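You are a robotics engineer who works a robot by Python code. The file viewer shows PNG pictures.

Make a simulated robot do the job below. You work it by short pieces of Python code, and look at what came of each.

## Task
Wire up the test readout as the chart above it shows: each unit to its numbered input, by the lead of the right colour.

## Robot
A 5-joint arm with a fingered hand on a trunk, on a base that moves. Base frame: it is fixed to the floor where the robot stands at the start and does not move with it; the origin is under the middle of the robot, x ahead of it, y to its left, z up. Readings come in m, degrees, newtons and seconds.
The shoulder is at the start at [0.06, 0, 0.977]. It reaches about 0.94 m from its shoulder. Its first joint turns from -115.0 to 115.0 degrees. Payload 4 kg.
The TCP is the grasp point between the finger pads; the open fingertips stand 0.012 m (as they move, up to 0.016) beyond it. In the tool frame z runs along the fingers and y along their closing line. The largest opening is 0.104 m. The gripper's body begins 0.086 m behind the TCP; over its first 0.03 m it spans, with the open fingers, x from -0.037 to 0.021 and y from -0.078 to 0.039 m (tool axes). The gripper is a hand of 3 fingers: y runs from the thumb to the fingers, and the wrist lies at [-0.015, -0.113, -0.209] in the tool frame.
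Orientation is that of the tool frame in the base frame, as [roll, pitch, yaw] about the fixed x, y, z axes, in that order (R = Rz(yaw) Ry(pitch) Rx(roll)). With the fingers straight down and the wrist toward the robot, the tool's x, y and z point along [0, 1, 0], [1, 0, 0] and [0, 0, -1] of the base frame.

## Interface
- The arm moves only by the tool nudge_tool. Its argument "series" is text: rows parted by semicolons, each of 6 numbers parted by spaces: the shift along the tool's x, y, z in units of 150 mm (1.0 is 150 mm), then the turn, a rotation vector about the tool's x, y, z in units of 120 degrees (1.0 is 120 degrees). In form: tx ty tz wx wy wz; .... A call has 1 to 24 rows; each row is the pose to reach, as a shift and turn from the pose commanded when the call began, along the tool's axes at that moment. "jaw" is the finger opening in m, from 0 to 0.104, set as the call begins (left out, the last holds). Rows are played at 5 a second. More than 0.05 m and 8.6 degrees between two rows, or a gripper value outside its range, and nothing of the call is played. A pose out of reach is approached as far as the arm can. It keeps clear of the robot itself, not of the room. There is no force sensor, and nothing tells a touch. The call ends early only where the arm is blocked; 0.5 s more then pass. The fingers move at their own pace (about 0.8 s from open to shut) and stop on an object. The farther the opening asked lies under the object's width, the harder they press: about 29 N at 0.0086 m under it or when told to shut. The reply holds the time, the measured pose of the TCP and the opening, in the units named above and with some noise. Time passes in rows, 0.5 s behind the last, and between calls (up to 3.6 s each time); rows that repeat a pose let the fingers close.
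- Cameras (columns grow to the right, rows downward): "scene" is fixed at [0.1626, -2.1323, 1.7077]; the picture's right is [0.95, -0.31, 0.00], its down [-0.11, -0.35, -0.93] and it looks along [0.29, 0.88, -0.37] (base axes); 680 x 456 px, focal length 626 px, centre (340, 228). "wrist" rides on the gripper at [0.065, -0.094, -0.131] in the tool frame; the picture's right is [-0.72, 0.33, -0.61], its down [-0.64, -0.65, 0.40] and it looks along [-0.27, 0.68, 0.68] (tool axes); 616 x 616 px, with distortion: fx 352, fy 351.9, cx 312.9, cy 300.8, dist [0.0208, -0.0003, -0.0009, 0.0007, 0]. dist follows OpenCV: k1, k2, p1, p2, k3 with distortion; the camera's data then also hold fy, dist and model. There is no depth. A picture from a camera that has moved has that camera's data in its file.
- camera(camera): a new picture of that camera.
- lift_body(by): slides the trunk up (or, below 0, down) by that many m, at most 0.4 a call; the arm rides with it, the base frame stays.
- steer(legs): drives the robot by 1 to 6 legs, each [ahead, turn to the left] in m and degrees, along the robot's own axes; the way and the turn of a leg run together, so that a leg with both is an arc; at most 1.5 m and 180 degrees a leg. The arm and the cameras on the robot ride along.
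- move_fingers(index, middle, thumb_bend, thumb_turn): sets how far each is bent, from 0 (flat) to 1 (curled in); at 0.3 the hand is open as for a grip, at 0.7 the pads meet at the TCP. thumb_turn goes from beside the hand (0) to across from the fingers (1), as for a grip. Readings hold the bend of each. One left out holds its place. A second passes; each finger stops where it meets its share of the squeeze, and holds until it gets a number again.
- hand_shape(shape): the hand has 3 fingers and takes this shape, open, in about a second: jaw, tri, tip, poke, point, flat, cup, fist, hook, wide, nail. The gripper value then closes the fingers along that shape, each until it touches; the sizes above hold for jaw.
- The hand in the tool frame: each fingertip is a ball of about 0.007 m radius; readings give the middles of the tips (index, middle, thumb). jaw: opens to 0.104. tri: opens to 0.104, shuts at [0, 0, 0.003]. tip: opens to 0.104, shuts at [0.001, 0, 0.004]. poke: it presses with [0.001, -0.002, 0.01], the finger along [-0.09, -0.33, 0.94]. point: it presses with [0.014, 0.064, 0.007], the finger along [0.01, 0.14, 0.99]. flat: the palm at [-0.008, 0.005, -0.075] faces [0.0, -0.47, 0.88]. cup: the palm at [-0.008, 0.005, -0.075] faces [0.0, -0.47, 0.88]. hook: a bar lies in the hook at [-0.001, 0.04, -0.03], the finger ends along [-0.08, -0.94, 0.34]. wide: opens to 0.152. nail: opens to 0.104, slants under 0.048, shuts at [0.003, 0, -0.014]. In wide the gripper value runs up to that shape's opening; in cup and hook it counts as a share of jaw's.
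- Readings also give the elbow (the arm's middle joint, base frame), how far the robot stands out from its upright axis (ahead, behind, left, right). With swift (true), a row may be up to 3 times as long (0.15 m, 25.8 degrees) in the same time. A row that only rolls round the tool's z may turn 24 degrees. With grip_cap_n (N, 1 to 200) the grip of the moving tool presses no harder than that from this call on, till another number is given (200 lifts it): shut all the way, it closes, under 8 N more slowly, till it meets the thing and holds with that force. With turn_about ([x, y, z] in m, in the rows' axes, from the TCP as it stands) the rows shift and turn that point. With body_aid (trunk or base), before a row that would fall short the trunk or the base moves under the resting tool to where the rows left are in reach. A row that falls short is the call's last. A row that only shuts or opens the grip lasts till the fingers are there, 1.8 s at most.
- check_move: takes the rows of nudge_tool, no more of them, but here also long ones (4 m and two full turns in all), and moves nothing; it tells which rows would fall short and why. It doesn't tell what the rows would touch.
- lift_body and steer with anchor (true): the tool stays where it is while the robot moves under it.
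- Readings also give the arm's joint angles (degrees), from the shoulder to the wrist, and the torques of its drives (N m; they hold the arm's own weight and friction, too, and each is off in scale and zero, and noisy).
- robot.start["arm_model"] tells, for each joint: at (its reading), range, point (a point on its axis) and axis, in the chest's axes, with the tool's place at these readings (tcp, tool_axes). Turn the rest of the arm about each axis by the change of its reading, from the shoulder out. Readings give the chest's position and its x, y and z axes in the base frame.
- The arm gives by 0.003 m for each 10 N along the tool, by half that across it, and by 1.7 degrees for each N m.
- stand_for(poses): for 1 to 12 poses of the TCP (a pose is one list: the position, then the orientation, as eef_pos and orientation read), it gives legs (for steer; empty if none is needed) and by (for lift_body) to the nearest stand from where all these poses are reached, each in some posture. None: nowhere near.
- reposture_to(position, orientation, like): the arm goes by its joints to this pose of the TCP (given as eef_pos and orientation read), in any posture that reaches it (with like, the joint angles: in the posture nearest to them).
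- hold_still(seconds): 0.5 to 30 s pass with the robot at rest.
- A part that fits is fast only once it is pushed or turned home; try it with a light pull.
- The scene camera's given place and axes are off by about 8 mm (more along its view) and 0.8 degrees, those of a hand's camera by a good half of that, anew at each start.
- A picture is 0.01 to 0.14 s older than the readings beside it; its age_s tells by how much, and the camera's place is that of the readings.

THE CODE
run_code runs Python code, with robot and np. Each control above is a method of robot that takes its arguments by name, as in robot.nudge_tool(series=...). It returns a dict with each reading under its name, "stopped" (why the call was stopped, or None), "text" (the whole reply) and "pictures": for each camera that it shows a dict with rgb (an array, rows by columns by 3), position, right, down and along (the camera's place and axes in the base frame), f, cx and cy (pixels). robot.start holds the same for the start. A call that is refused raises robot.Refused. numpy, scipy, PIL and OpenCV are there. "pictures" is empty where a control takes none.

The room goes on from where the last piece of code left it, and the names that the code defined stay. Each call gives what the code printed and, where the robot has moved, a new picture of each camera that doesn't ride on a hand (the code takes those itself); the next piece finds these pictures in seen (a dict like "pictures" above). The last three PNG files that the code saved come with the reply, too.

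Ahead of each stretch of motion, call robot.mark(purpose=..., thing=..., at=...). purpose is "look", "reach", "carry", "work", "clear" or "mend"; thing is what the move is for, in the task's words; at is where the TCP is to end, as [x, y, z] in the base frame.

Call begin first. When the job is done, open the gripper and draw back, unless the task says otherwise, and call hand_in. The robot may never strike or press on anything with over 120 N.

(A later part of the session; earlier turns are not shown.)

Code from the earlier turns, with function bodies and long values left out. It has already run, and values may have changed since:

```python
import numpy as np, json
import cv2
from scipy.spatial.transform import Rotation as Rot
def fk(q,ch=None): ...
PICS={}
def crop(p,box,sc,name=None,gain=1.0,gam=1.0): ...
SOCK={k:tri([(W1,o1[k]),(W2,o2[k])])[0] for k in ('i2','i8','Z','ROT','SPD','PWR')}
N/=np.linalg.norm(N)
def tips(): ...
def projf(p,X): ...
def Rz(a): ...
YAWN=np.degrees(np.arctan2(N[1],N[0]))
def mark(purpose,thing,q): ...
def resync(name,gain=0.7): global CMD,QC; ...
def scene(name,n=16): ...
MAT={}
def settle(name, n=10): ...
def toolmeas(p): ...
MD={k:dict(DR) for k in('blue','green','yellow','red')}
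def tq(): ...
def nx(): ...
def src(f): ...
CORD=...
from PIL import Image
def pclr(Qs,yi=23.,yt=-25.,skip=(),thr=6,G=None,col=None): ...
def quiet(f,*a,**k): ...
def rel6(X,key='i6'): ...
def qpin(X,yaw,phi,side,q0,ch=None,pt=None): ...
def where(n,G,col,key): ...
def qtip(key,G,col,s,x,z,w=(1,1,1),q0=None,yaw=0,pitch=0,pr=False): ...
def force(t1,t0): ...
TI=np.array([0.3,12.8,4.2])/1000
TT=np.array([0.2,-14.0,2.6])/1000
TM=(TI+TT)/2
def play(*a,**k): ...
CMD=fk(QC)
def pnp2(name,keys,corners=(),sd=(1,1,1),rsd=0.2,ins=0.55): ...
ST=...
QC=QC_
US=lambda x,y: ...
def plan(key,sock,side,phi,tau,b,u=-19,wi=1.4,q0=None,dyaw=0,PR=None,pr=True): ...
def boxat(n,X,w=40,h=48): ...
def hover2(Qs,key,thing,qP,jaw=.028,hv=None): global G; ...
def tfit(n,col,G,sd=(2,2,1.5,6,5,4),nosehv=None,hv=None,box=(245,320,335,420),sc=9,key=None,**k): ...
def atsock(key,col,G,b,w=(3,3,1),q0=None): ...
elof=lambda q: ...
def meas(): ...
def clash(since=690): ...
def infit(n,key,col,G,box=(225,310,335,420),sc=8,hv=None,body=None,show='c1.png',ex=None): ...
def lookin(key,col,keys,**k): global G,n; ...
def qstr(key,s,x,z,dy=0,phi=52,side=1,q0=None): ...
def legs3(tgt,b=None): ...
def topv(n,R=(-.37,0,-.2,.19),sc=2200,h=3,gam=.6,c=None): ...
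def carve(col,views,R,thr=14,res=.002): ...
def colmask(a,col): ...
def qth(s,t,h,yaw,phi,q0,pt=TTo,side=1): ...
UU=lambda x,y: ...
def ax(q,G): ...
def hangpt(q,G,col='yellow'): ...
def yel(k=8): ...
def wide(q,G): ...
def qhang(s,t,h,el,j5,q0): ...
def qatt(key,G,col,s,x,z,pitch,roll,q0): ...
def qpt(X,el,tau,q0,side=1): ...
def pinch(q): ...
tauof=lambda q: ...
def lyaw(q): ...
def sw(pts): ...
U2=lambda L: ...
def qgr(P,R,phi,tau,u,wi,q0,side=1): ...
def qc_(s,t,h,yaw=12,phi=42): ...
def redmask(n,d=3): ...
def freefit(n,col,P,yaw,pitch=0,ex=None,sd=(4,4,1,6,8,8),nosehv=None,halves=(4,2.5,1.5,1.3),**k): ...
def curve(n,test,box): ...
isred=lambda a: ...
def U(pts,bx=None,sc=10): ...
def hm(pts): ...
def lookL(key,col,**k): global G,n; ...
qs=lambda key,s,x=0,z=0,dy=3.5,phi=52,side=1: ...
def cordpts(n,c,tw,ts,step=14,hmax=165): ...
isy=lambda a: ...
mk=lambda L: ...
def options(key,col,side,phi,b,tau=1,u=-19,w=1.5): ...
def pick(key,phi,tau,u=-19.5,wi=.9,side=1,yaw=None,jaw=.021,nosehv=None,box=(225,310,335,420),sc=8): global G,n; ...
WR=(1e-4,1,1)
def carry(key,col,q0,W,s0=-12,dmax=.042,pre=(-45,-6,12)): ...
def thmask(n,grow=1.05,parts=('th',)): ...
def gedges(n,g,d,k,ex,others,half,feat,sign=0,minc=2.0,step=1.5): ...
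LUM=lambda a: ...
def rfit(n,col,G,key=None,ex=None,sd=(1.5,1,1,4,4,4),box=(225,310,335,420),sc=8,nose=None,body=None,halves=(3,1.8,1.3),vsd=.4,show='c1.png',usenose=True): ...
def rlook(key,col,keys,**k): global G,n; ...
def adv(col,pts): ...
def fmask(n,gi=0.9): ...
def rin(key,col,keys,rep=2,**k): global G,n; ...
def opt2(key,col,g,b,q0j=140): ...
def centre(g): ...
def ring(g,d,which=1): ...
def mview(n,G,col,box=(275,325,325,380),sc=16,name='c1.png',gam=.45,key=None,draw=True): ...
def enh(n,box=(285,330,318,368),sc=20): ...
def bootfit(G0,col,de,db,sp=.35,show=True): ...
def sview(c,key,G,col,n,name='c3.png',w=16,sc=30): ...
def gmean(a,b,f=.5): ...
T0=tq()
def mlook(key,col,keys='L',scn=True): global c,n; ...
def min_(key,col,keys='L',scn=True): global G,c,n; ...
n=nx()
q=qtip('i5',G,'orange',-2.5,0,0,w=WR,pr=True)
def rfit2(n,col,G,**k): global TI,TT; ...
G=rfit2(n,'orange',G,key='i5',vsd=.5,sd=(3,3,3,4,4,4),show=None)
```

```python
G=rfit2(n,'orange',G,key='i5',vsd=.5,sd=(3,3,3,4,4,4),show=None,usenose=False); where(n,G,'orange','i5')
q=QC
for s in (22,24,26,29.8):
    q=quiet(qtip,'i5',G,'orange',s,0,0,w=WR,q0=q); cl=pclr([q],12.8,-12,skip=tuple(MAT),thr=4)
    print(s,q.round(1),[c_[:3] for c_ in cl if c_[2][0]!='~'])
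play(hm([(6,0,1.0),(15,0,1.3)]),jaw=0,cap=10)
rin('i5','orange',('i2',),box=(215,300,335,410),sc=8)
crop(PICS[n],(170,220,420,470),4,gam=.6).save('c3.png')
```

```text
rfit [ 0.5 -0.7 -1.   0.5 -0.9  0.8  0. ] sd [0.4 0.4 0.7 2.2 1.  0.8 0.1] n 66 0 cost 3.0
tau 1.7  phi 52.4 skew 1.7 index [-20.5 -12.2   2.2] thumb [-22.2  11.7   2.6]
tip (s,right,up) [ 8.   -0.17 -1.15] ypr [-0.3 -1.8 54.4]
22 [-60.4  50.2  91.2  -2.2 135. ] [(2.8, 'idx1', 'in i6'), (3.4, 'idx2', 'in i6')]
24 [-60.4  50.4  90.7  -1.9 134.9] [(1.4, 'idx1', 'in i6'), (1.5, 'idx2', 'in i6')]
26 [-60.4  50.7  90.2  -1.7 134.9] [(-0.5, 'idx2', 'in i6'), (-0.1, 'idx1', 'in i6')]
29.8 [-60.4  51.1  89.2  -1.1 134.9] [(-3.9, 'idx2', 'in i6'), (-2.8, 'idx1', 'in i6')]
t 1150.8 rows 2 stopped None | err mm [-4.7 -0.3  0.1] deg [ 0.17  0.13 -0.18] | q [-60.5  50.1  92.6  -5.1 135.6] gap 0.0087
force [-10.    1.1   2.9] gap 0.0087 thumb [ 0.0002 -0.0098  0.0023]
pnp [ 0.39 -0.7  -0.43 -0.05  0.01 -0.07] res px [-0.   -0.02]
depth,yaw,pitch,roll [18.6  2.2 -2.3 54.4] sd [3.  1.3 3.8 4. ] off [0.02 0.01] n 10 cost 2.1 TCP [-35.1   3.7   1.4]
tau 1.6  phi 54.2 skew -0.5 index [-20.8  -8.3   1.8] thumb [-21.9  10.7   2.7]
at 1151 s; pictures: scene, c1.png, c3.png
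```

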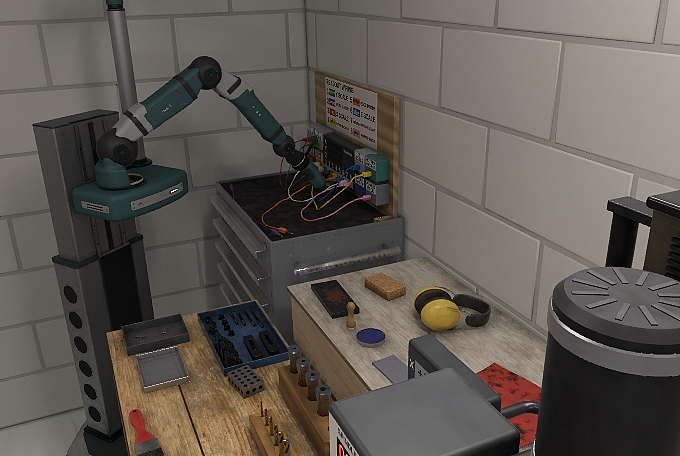

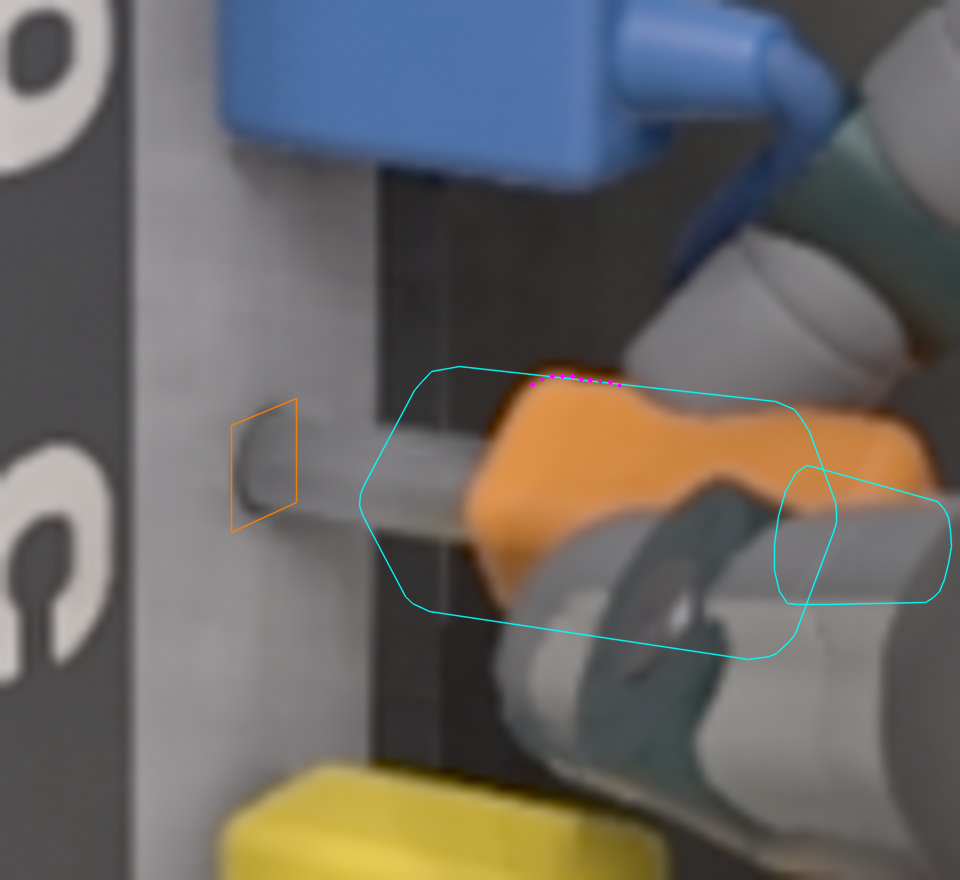

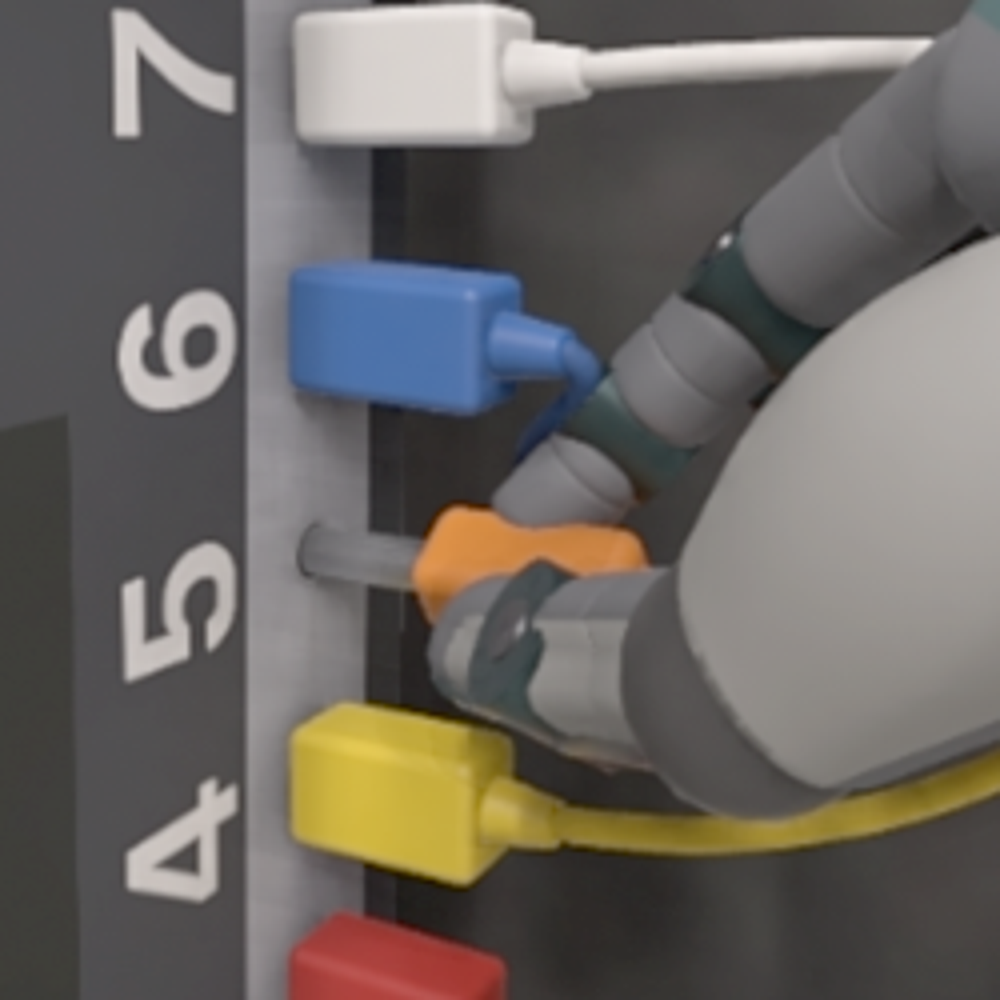

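```python
Pt,Rt=toolmeas(PICS[n]); print(tips().round(4))
for roll in (20,54,85):
    R_=Rz(YAWN)@Rot.from_euler('ZYX',[0,0,roll],degrees=True).as_matrix(); g=(Rt.T@(SOCK['i5']-N*.0185-Pt),Rt.T@R_)
    g=infit(n,'i5','orange',g,ex=thmask(n),box=(225,320,345,400),sc=9,show='c%d.png'%{20:1,54:2,85:3}[roll],body=None)
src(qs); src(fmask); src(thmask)
```

```text
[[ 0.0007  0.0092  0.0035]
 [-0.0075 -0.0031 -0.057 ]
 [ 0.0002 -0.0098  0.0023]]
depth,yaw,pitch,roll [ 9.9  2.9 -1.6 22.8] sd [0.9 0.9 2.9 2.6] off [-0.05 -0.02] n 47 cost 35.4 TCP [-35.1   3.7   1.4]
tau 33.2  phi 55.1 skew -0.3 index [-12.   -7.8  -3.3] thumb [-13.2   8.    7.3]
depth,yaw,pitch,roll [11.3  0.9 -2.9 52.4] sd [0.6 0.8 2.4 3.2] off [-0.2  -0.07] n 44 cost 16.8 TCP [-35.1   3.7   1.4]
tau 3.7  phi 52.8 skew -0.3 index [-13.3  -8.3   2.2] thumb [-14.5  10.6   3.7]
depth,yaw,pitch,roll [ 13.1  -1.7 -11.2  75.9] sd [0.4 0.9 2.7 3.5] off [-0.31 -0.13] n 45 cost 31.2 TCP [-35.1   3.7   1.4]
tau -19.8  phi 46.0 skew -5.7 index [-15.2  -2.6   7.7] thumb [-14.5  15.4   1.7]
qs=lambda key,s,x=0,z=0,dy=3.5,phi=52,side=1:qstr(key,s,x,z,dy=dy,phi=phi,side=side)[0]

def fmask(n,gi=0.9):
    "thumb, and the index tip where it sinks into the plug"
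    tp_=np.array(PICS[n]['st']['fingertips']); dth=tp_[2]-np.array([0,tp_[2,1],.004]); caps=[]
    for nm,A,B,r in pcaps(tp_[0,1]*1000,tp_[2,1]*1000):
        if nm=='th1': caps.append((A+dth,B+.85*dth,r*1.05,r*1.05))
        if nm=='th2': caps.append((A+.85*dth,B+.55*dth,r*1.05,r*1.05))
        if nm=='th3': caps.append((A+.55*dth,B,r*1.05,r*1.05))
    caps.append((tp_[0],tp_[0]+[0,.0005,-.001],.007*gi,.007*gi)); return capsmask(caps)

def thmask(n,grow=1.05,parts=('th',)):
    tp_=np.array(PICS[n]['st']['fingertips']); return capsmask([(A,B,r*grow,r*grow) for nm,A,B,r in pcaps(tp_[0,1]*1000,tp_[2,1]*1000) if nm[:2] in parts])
at 1151 s; pictures: c1.png, c2.png, c3.png
```

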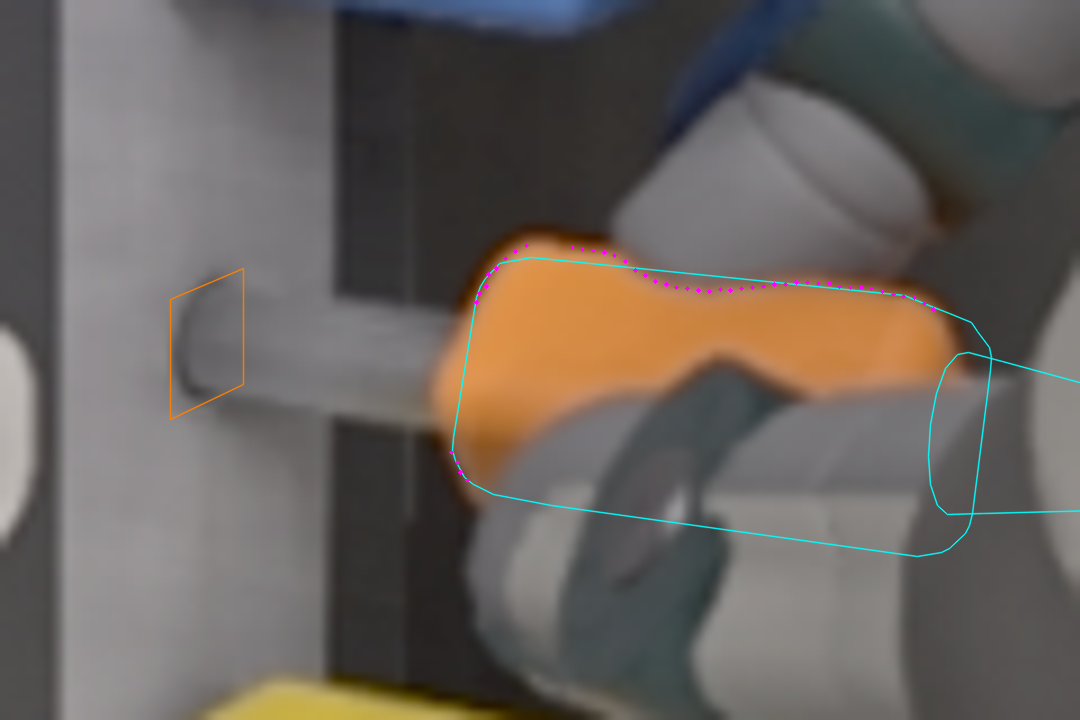

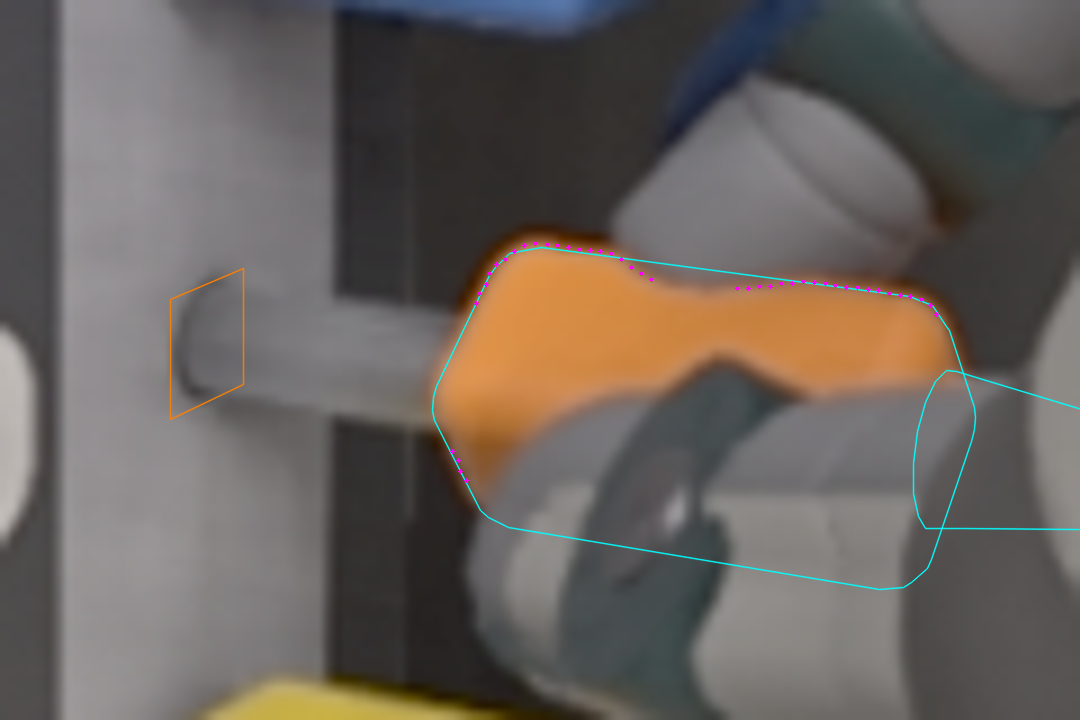

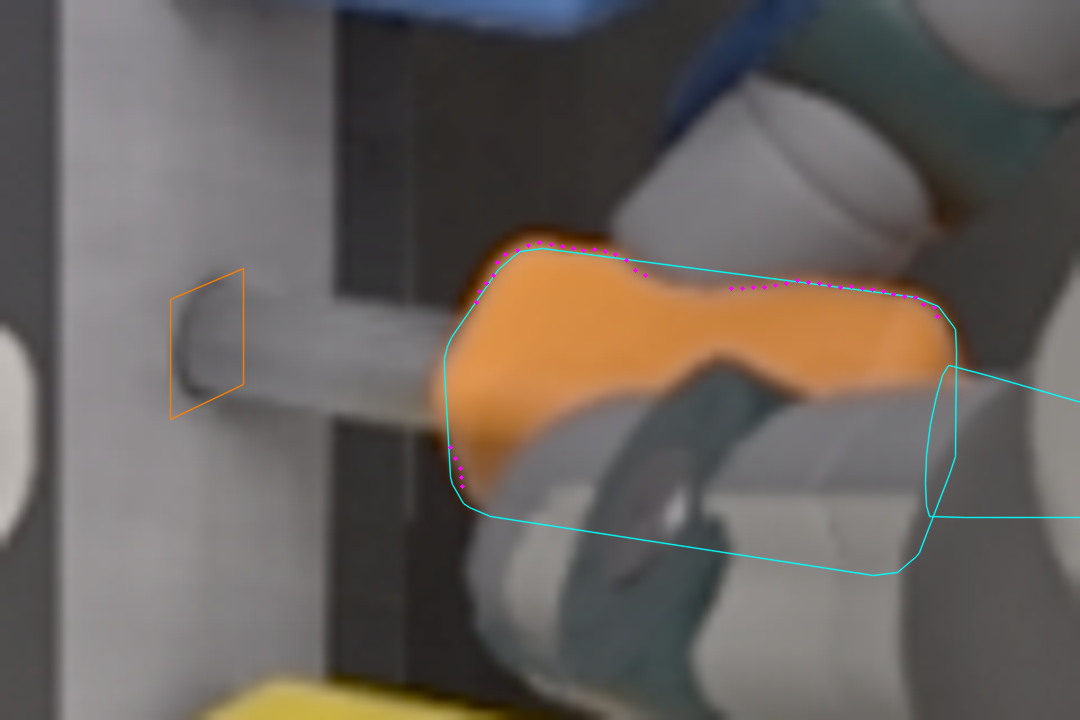

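```python
R_=Rz(YAWN)@Rot.from_euler('ZYX',[0,0,54],degrees=True).as_matrix(); g=(Rt.T@(SOCK['i5']-N*.0185-Pt),Rt.T@R_)
G=infit(n,'i5','orange',g,ex=fmask(n,1.1),show=None)
play(hm([(-1,-.2,2),(2.5,-.2,2.2)]),jaw=0,cap=10)
n=nx(); settle(n); print('force',force(tq(),T0),tips().round(4).tolist()); pnp2(n,('i2',),sd=(1,1,1),rsd=.25)
for i in range(2): G=infit(n,'i5','orange',G,ex=fmask(n,1.1),box=(225,310,345,410),sc=8)
crop(PICS[n],(170,220,420,470),4,gam=.6).save('c3.png')
```

```text
depth,yaw,pitch,roll [10.9  1.6 -1.2 52.6] sd [0.7 0.8 2.3 3.4] off [-0.27 -0.12] n 25 cost 4.0 TCP [-35.1   3.7   1.4]
tau 3.4  phi 54.2 skew 0.7 index [-12.8  -8.8   1.3] thumb [-14.4  10.1   2.7]
t 1151.5 rows 2 stopped None | err mm [-4.6 -1.  -1.7] deg [ 0.11  0.38 -0.12] | q [-60.5  50.2  92.2  -4.5 135.6] gap 0.0088
force [-10.4   0.7  -1.3] [[0.0007, 0.0092, 0.0035], [-0.0081, -0.0035, -0.058], [-0.0009, -0.0092, 0.0022]]
pnp [-0.13 -0.46 -0.55 -0.06  0.01 -0.  ] res px [ 0.01 -0.01]
depth,yaw,pitch,roll [12.2  1.6 -1.4 53.9] sd [0.6 0.8 2.3 2.6] off [-0.13 -0.05] n 27 cost 1.9 TCP [-33.1   3.4   2.1]
tau 2.1  phi 54.0 skew 0.5 index [-12.2  -8.1   1.8] thumb [-14.3  10.2   1.9]
depth,yaw,pitch,roll [12.   1.8 -0.6 54.9] sd [0.6 0.7 2.1 2.6] off [-0.15 -0.07] n 27 cost 2.3 TCP [-33.1   3.4   2.1]
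tau 1.1  phi 54.6 skew 1.0 index [-12.   -8.4   1.6] thumb [-14.3  10.    1.4]
at 1152 s; pictures: scene, c1.png, c3.png
```

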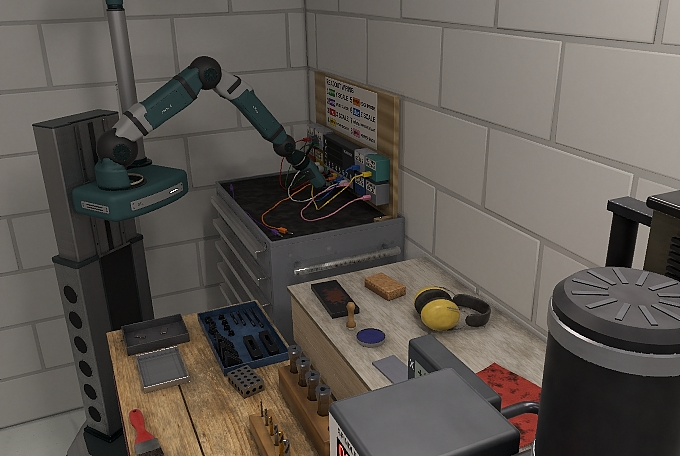

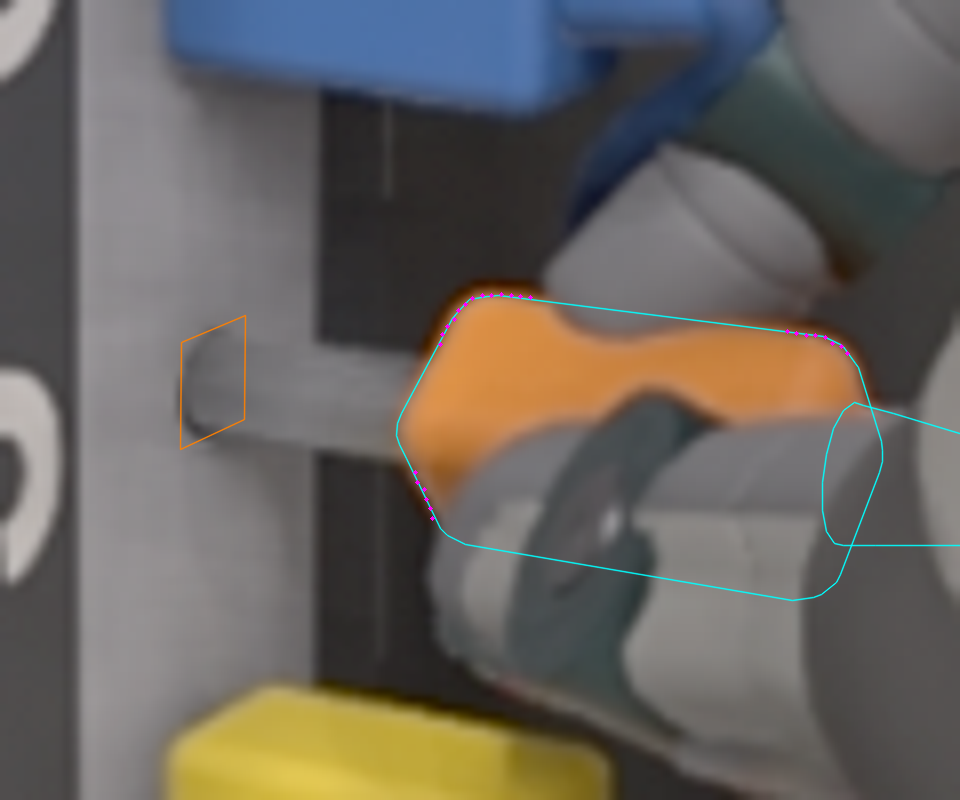

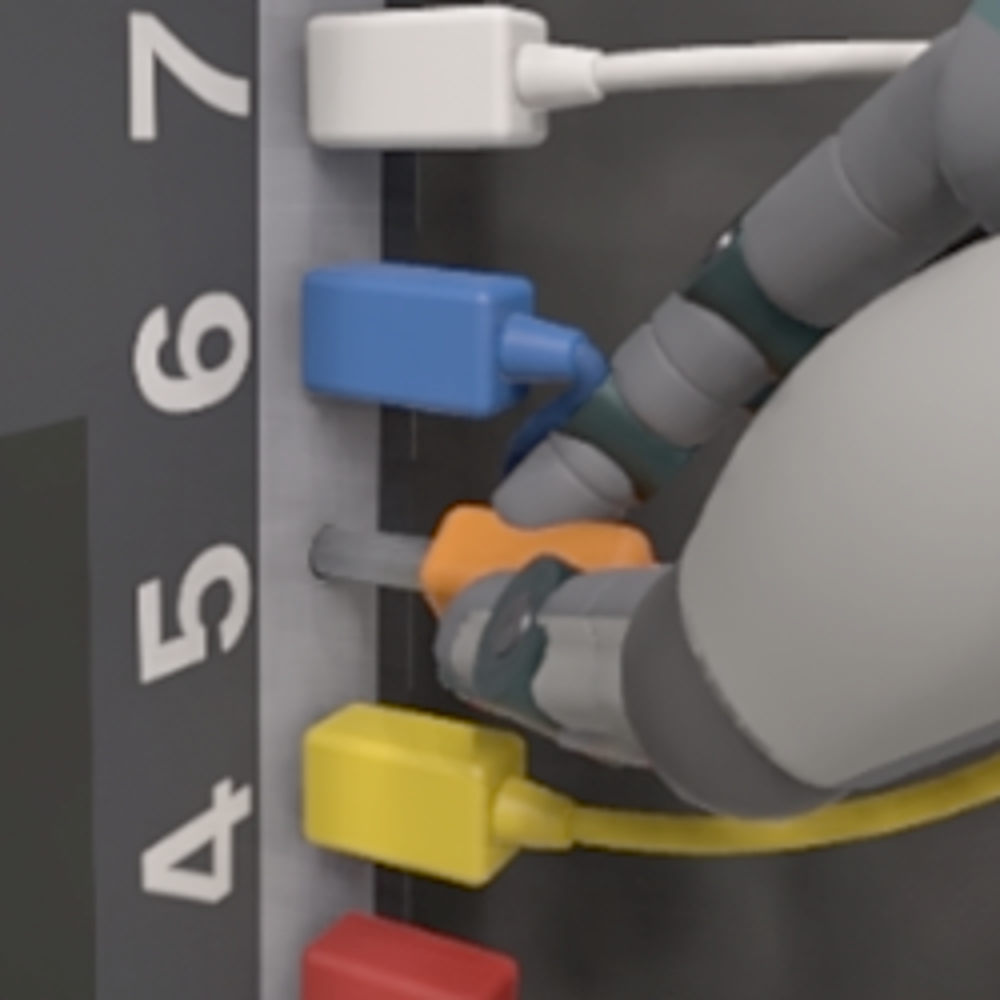

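```python
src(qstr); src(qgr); print(TM)
Pt,Rt=toolmeas(PICS[n]); print('cmd',rel6(CMD[0],'i5').round(1),'meas',rel6(Pt,'i5').round(1), QC.round(1))
for s in (-54,-50,-32,-27):
    q=qs('i5',s,0,0,dy=0,phi=55); print(s,q.round(1),rel6(fk(q)[0],'i5').round(1),[c_[:3] for c_ in pclr([q],10,-10,skip=tuple(MAT),thr=4) if c_[2][0]!='~'])
```

```text
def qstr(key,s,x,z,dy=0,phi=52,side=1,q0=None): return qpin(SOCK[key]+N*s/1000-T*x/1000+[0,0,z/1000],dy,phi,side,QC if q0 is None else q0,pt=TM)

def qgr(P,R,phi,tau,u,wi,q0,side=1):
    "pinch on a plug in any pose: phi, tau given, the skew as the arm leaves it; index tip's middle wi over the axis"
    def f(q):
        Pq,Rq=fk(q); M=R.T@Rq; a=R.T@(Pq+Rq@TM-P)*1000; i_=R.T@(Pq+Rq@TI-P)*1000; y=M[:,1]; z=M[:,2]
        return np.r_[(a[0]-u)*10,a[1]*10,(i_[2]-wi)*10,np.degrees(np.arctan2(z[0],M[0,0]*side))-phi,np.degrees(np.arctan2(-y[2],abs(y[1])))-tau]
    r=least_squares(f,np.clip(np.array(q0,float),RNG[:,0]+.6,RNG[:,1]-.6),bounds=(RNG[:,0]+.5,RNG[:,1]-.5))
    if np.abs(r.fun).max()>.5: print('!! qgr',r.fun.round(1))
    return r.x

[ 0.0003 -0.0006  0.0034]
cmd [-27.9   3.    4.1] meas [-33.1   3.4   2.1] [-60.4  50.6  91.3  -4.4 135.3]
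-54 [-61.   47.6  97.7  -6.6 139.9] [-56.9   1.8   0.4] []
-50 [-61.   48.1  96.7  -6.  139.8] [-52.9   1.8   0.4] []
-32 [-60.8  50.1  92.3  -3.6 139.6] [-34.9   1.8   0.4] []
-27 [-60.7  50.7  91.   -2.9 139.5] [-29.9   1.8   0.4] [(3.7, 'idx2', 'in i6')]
at 1152 s; pictures: none, as the robot has not moved
```

```python
q1=hm([(-4.5,0,-1)])[0]; qb=qs('i5',-53,0,0,dy=0,phi=55)
mark('work','orange plug, push home in input 5',qs('i5',-34,0,0,dy=0,phi=55))
play([q1,(q1+qb)/2,qb],jaw=.017,cap=10); play([qb],jaw=.0055,cap=200)
n=nx(); settle(n); print('force',force(tq(),T0),ST['finger_gap'],tips().round(4).tolist()); pnp2(n,('i2',),sd=(1,1,1),rsd=.25)
Pt,Rt=toolmeas(PICS[n]); R_=Rz(YAWN)@Rot.from_euler('ZYX',[0,0,54],degrees=True).as_matrix(); G=(Rt.T@(SOCK['i5']-N*.0178-Pt),Rt.T@R_)
for i in range(2): G=infit(n,'i5','orange',G,ex=fmask(n,1.1),box=(200,310,330,410),sc=8)
crop(PICS[n],(170,220,420,470),4,gam=.6).save('c3.png')
```

```text
t 1152.6 rows 3 stopped None | err mm [-1.4  1.1  0.4] deg [ 0.03 -0.17  0.2 ] | q [-61.2  47.5  97.7  -6.6 139.8] gap 0.018
t 1153.7 rows 1 stopped None | err mm [-1.5  1.4  0.1] deg [-0.02 -0.09  0.23] | q [-61.2  47.5  97.7  -6.5 139.8] gap 0.0077
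settled after 8
force [-2.8  0.2  2.7] 0.0077 [[0.002, 0.0078, 0.0022], [-0.0096, -0.0046, -0.0498], [0.0018, -0.0056, 0.0015]]
pnp [ 0.51 -0.55 -0.13 -0.01  0.01 -0.09] res px [-0.01 -0.01]
depth,yaw,pitch,roll [11.5  7.7  7.4 52.2] sd [1.1 0.8 2.1 2.5] off [-0.17 -0.09] n 24 cost 19.1 TCP [-56.7   1.   -0.1]
tau 6.8  phi 65.3 skew 2.4 index [-34.4  -9.3  -9.9] thumb [-35.6   4.   -8.2]
depth,yaw,pitch,roll [10.6  8.1  7.8 50.9] sd [1.1 0.9 2.1 2.5] off [-0.03 -0.  ] n 24 cost 9.8 TCP [-56.7   1.   -0.1]
tau 8.1  phi 65.8 skew 2.6 index [-33.4  -9.3 -10.5] thumb [-34.7   3.9  -8.5]
at 1154 s; pictures: scene, c1.png, c3.png
```

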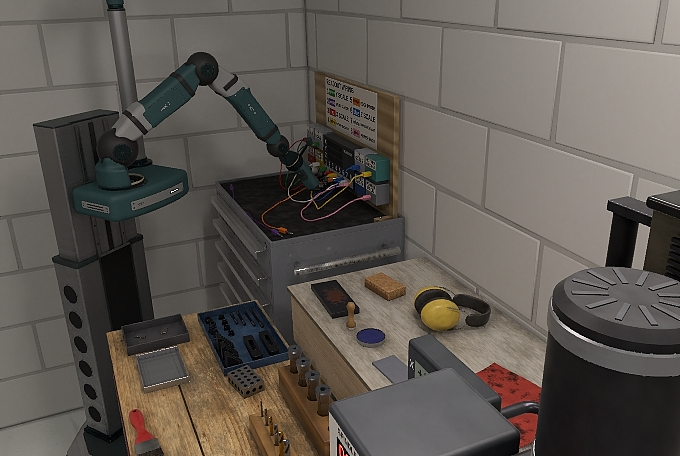

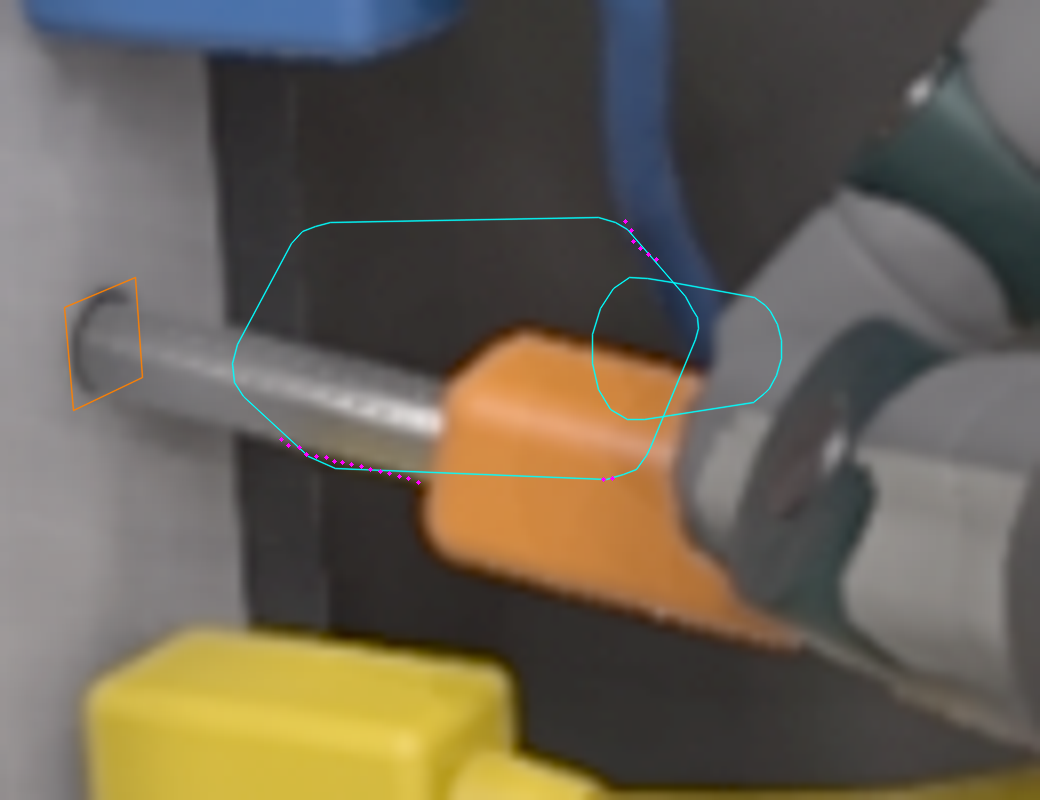

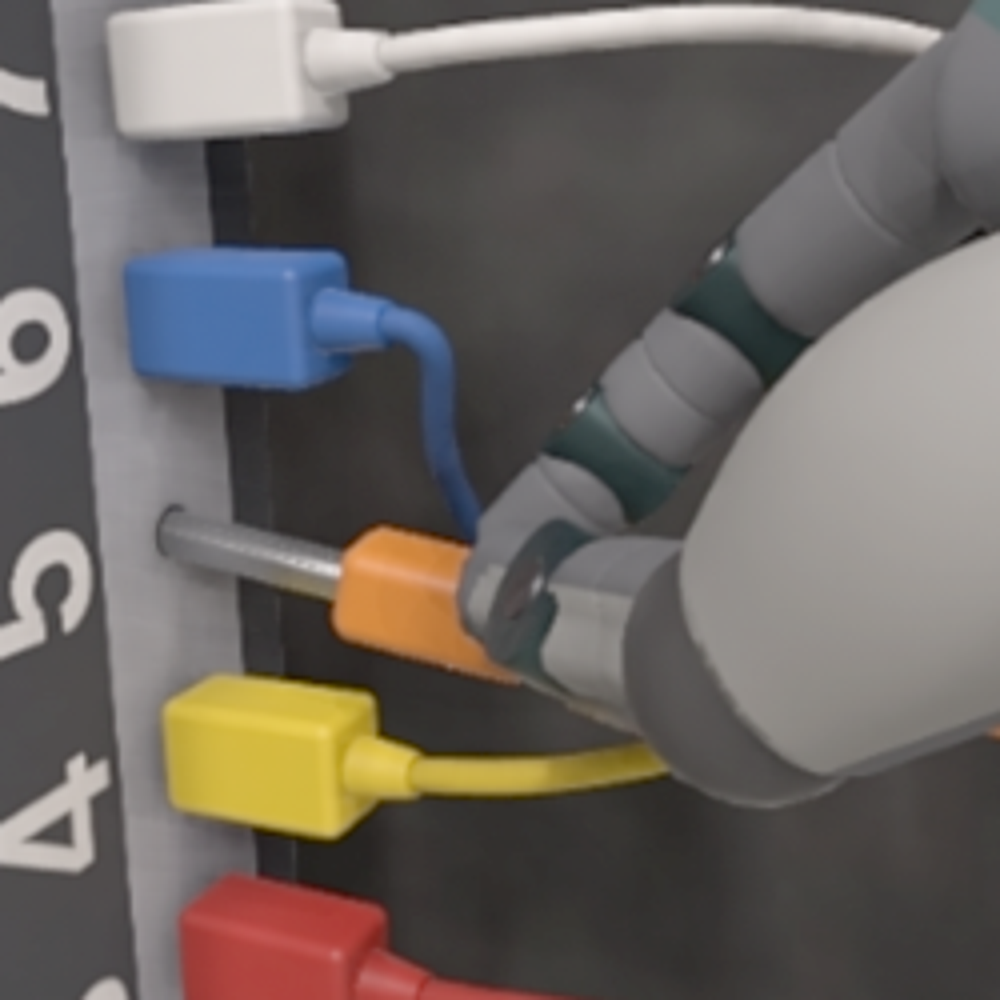

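```python
Pt,Rt=toolmeas(PICS[n])
best=[]
for roll,pit,yw,dep in ((35,-10,-5,2),(20,-10,0,2),(0,-10,0,2)):
    R_=Rz(YAWN)@Rot.from_euler('ZYX',[yw,pit,roll],degrees=True).as_matrix(); g=(Rt.T@(SOCK['i5']+R_@[dep/1000-.0298,0,0]-Pt),Rt.T@R_)
    for i in range(3): g=quiet(infit,n,'i5','orange',g,ex=fmask(n,1.1),show=None)
    g=infit(n,'i5','orange',g,ex=fmask(n,1.1),box=(200,320,330,410),sc=8,show='c%d.png'%(1+len(best))); best.append(g)
Image.fromarray(PICS[n]['rgb'].astype(np.uint8)).resize((1232,1232),Image.LANCZOS).save('c3.png')
```

```text
depth,yaw,pitch,roll [ 0.1 -7.6 -2.  44.2] sd [0.9 1.1 2.1 1.7] off [0.05 0.02] n 69 cost 14.0 TCP [-56.7   1.   -0.1]
tau 14.8  phi 47.4 skew 2.4 index [-23.1 -12.3   5.2] thumb [-24.3   0.5   9. ]
depth,yaw,pitch,roll [ 1.6 -3.7 -4.9 10.7] sd [1.2 1.4 3.4 3.7] off [0.02 0.02] n 10 cost 5.4 TCP [-56.7   1.   -0.1]
tau 48.1  phi 49.2 skew -2.2 index [-25.5  -9.1  -0.4] thumb [-25.6  -0.3   9.8]
depth,yaw,pitch,roll [ 2.   4.1 -5.4 -8.4] sd [1.3 1.  3.5 3.9] off [0.01 0.01] n 11 cost 5.3 TCP [-56.7   1.   -0.1]
tau 66.9  phi 55.6 skew -6.6 index [-26.6  -1.2  -1.7] thumb [-25.7   3.8  10.7]
at 1154 s; pictures: c1.png, c2.png, c3.png
```

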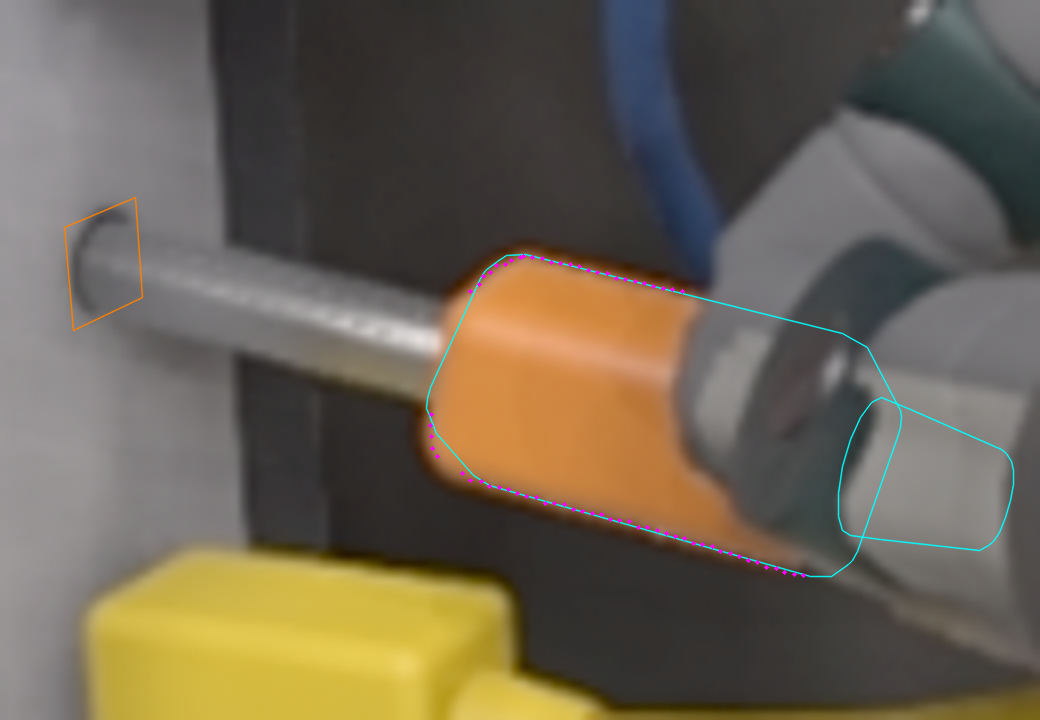

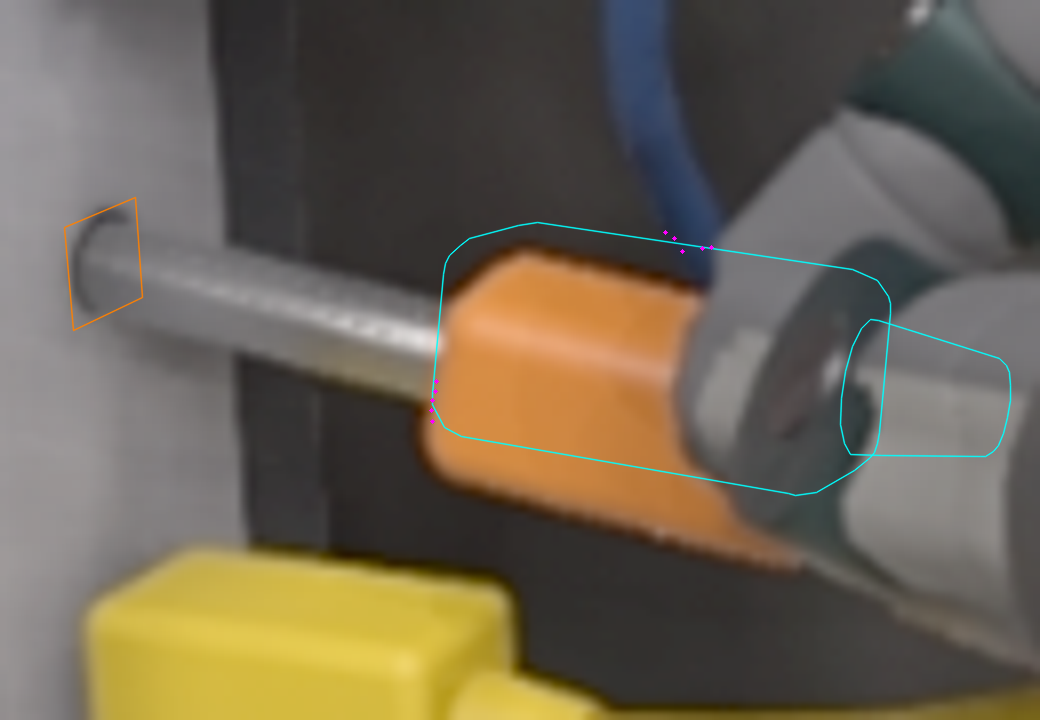

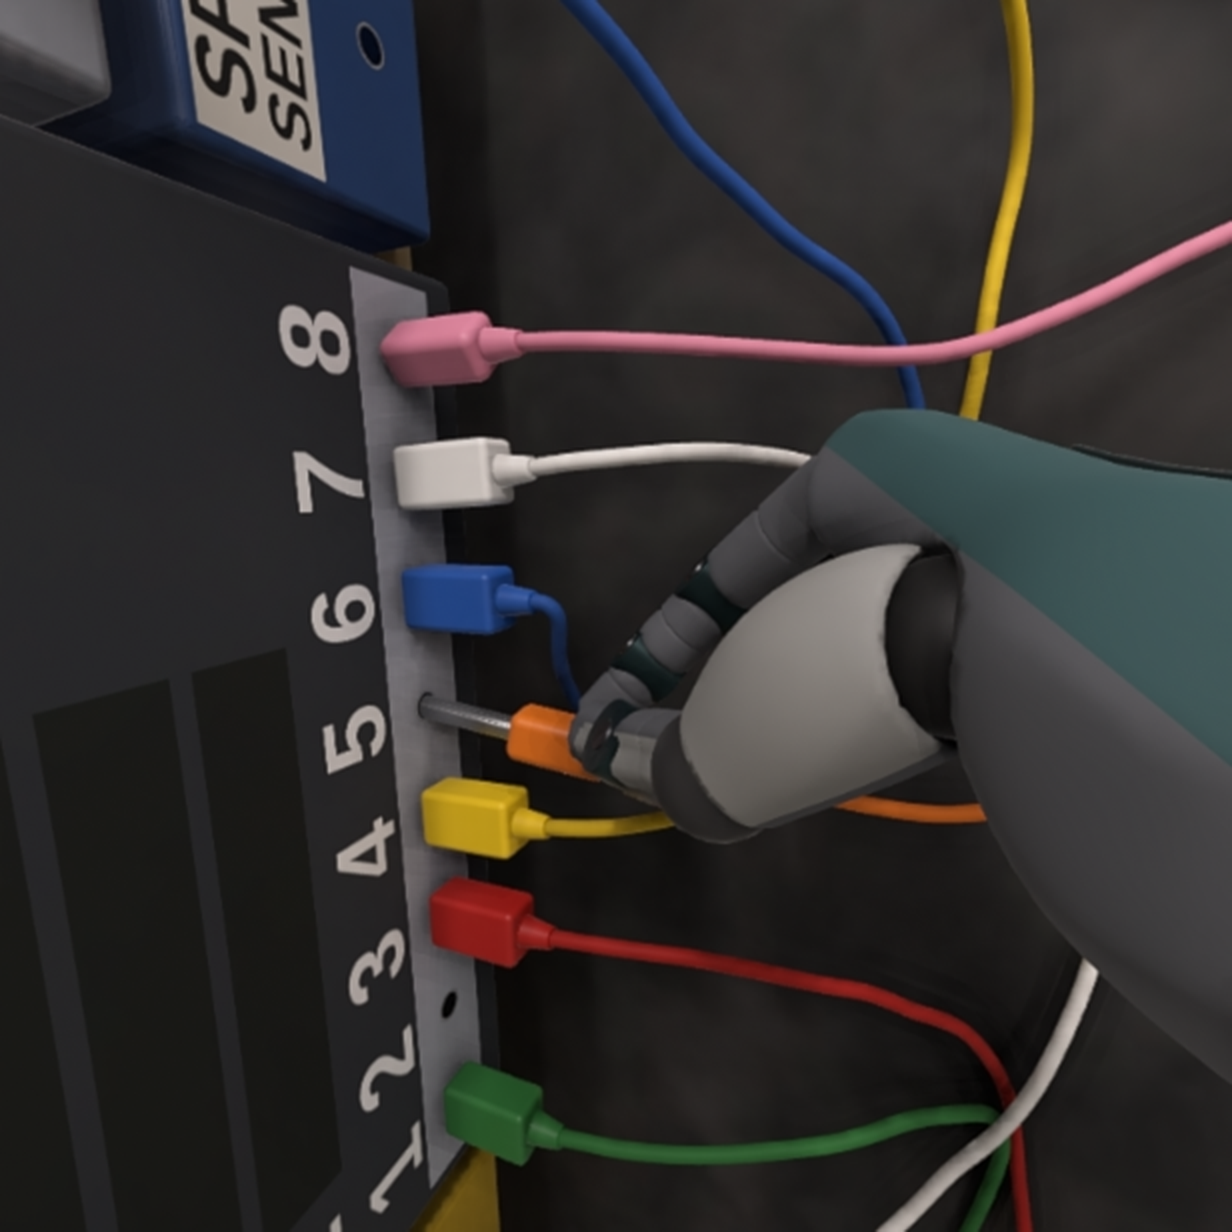

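```python
n=nx(); settle(n); pnp2(n,('i2',),sd=(1,1,1),rsd=.25); Pt,Rt=toolmeas(PICS[n]); print(tips().round(4).tolist())
best=[]
for roll,pit,yw,dep in ((68,-8,-7,2),(75,-15,-9,2)):
    R_=Rz(YAWN)@Rot.from_euler('ZYX',[yw,pit,roll],degrees=True).as_matrix(); g=(Rt.T@(SOCK['i5']+R_@[dep/1000-.0298,0,0]-Pt),Rt.T@R_)
    for i in range(3): g=quiet(infit,n,'i5','orange',g,ex=fmask(n,1.1),show=None)
    g=infit(n,'i5','orange',g,ex=fmask(n,1.1),box=(200,320,330,410),sc=8,show='c%d.png'%(1+len(best))); best.append(g)
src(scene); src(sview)
```

```text
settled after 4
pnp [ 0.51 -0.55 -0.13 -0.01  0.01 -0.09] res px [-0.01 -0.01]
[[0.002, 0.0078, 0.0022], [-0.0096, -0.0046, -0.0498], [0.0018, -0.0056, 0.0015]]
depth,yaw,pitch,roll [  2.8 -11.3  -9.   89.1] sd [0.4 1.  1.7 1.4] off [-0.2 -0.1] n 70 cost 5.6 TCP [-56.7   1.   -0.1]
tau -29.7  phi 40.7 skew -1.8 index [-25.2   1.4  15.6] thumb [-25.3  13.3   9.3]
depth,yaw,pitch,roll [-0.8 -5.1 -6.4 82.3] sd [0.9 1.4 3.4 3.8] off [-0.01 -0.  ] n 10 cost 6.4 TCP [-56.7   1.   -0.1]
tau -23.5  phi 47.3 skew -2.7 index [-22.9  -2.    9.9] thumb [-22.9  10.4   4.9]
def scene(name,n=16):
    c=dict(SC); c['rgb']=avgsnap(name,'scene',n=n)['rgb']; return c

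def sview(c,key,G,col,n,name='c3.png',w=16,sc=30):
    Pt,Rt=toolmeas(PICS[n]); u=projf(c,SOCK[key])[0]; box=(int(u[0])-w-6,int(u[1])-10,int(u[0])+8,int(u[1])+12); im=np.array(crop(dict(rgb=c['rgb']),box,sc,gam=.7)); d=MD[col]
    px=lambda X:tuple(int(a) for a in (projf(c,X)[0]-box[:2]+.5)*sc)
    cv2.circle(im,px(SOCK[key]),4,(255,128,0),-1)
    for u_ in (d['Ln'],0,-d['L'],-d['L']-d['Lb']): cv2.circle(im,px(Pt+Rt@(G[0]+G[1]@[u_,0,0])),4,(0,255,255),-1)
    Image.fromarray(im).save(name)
at 1154 s; pictures: c1.png, c2.png
```

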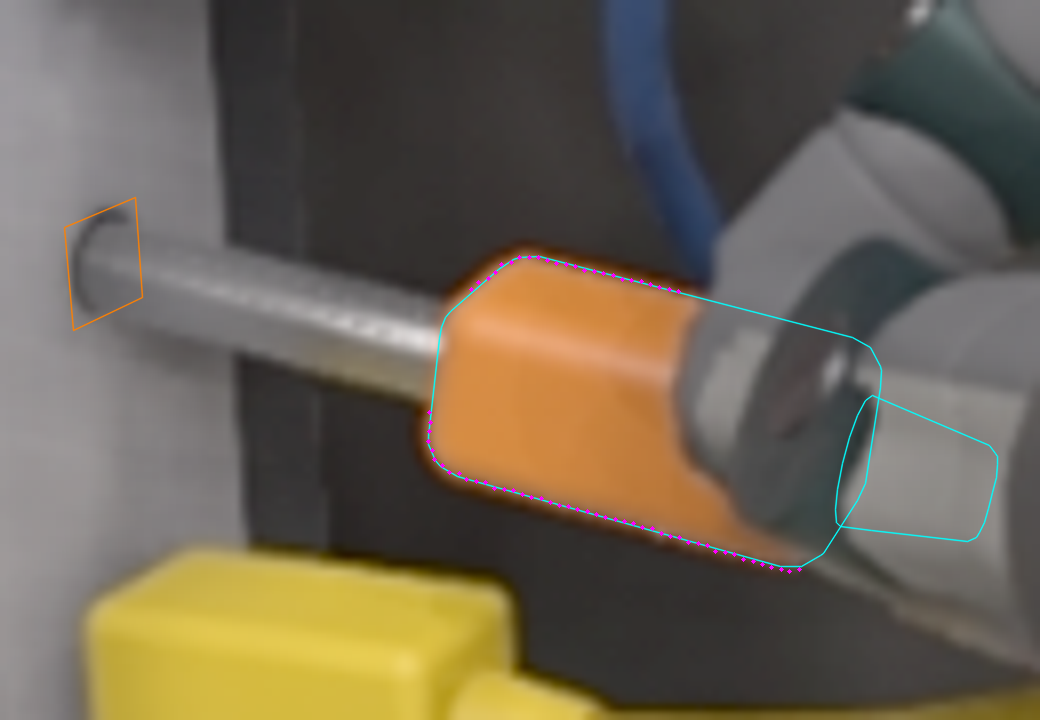

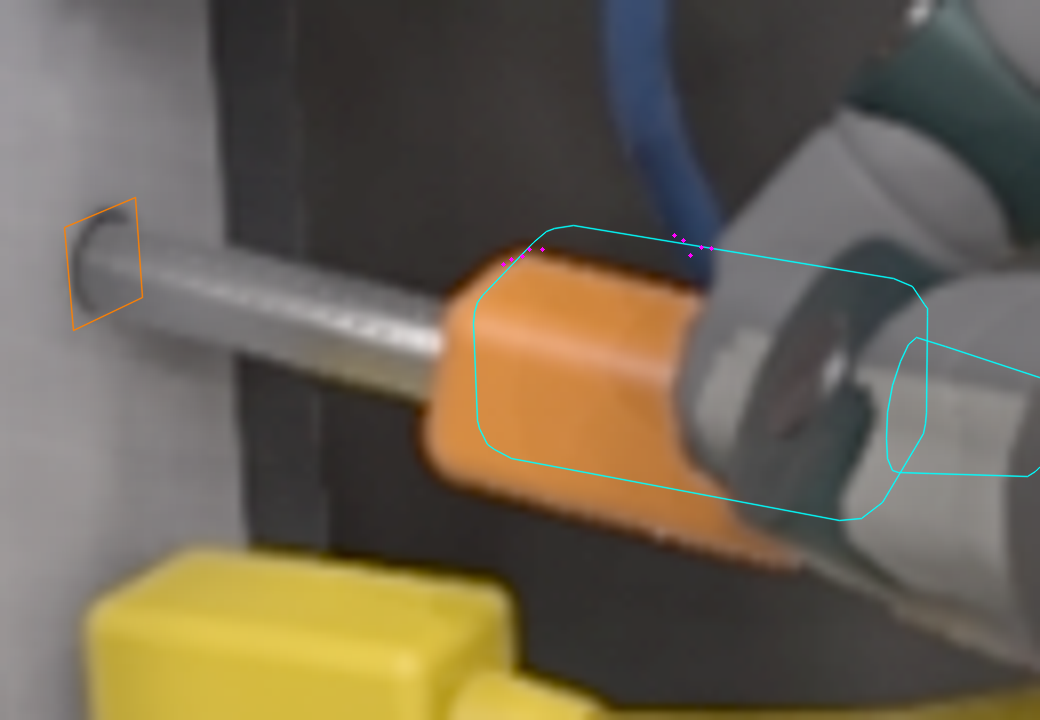

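```python
G=best[0]
c=scene('s_o1',24); Pt,Rt=toolmeas(PICS[n])
box=(255,140,375,240); sc=10
im=np.array(crop(dict(rgb=c['rgb']),box,sc,gam=.7)); px=lambda X:tuple(int(a) for a in (projf(c,X)[0]-box[:2]+.5)*sc)
Image.fromarray(im).save('c2.png')
d=MD['orange']
for u_ in (d['Ln'],0,-d['L'],-d['L']-d['Lb']): cv2.circle(im,px(Pt+Rt@(G[0]+G[1]@[u_,0,0])),3,(0,255,255),-1)
for t_ in tips(): cv2.circle(im,px(Pt+Rt@t_),3,(255,0,255),-1)
for k in ('yellow',):
    for p in CORD[k]: cv2.circle(im,px(p),2,(255,0,0),-1)
Image.fromarray(im).save('c1.png')
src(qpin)
```

```text
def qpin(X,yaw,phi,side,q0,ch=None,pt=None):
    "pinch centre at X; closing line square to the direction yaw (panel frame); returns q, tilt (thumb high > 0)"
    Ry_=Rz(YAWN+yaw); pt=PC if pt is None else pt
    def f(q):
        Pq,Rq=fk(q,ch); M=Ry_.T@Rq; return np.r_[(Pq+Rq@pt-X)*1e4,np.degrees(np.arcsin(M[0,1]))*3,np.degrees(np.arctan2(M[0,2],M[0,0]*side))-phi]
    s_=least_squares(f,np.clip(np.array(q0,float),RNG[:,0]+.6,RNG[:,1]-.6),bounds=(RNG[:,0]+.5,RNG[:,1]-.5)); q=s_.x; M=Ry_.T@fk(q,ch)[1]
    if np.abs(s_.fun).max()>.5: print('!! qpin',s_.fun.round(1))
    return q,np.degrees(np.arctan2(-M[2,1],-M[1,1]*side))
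at 1154 s; pictures: c2.png, c1.png
```

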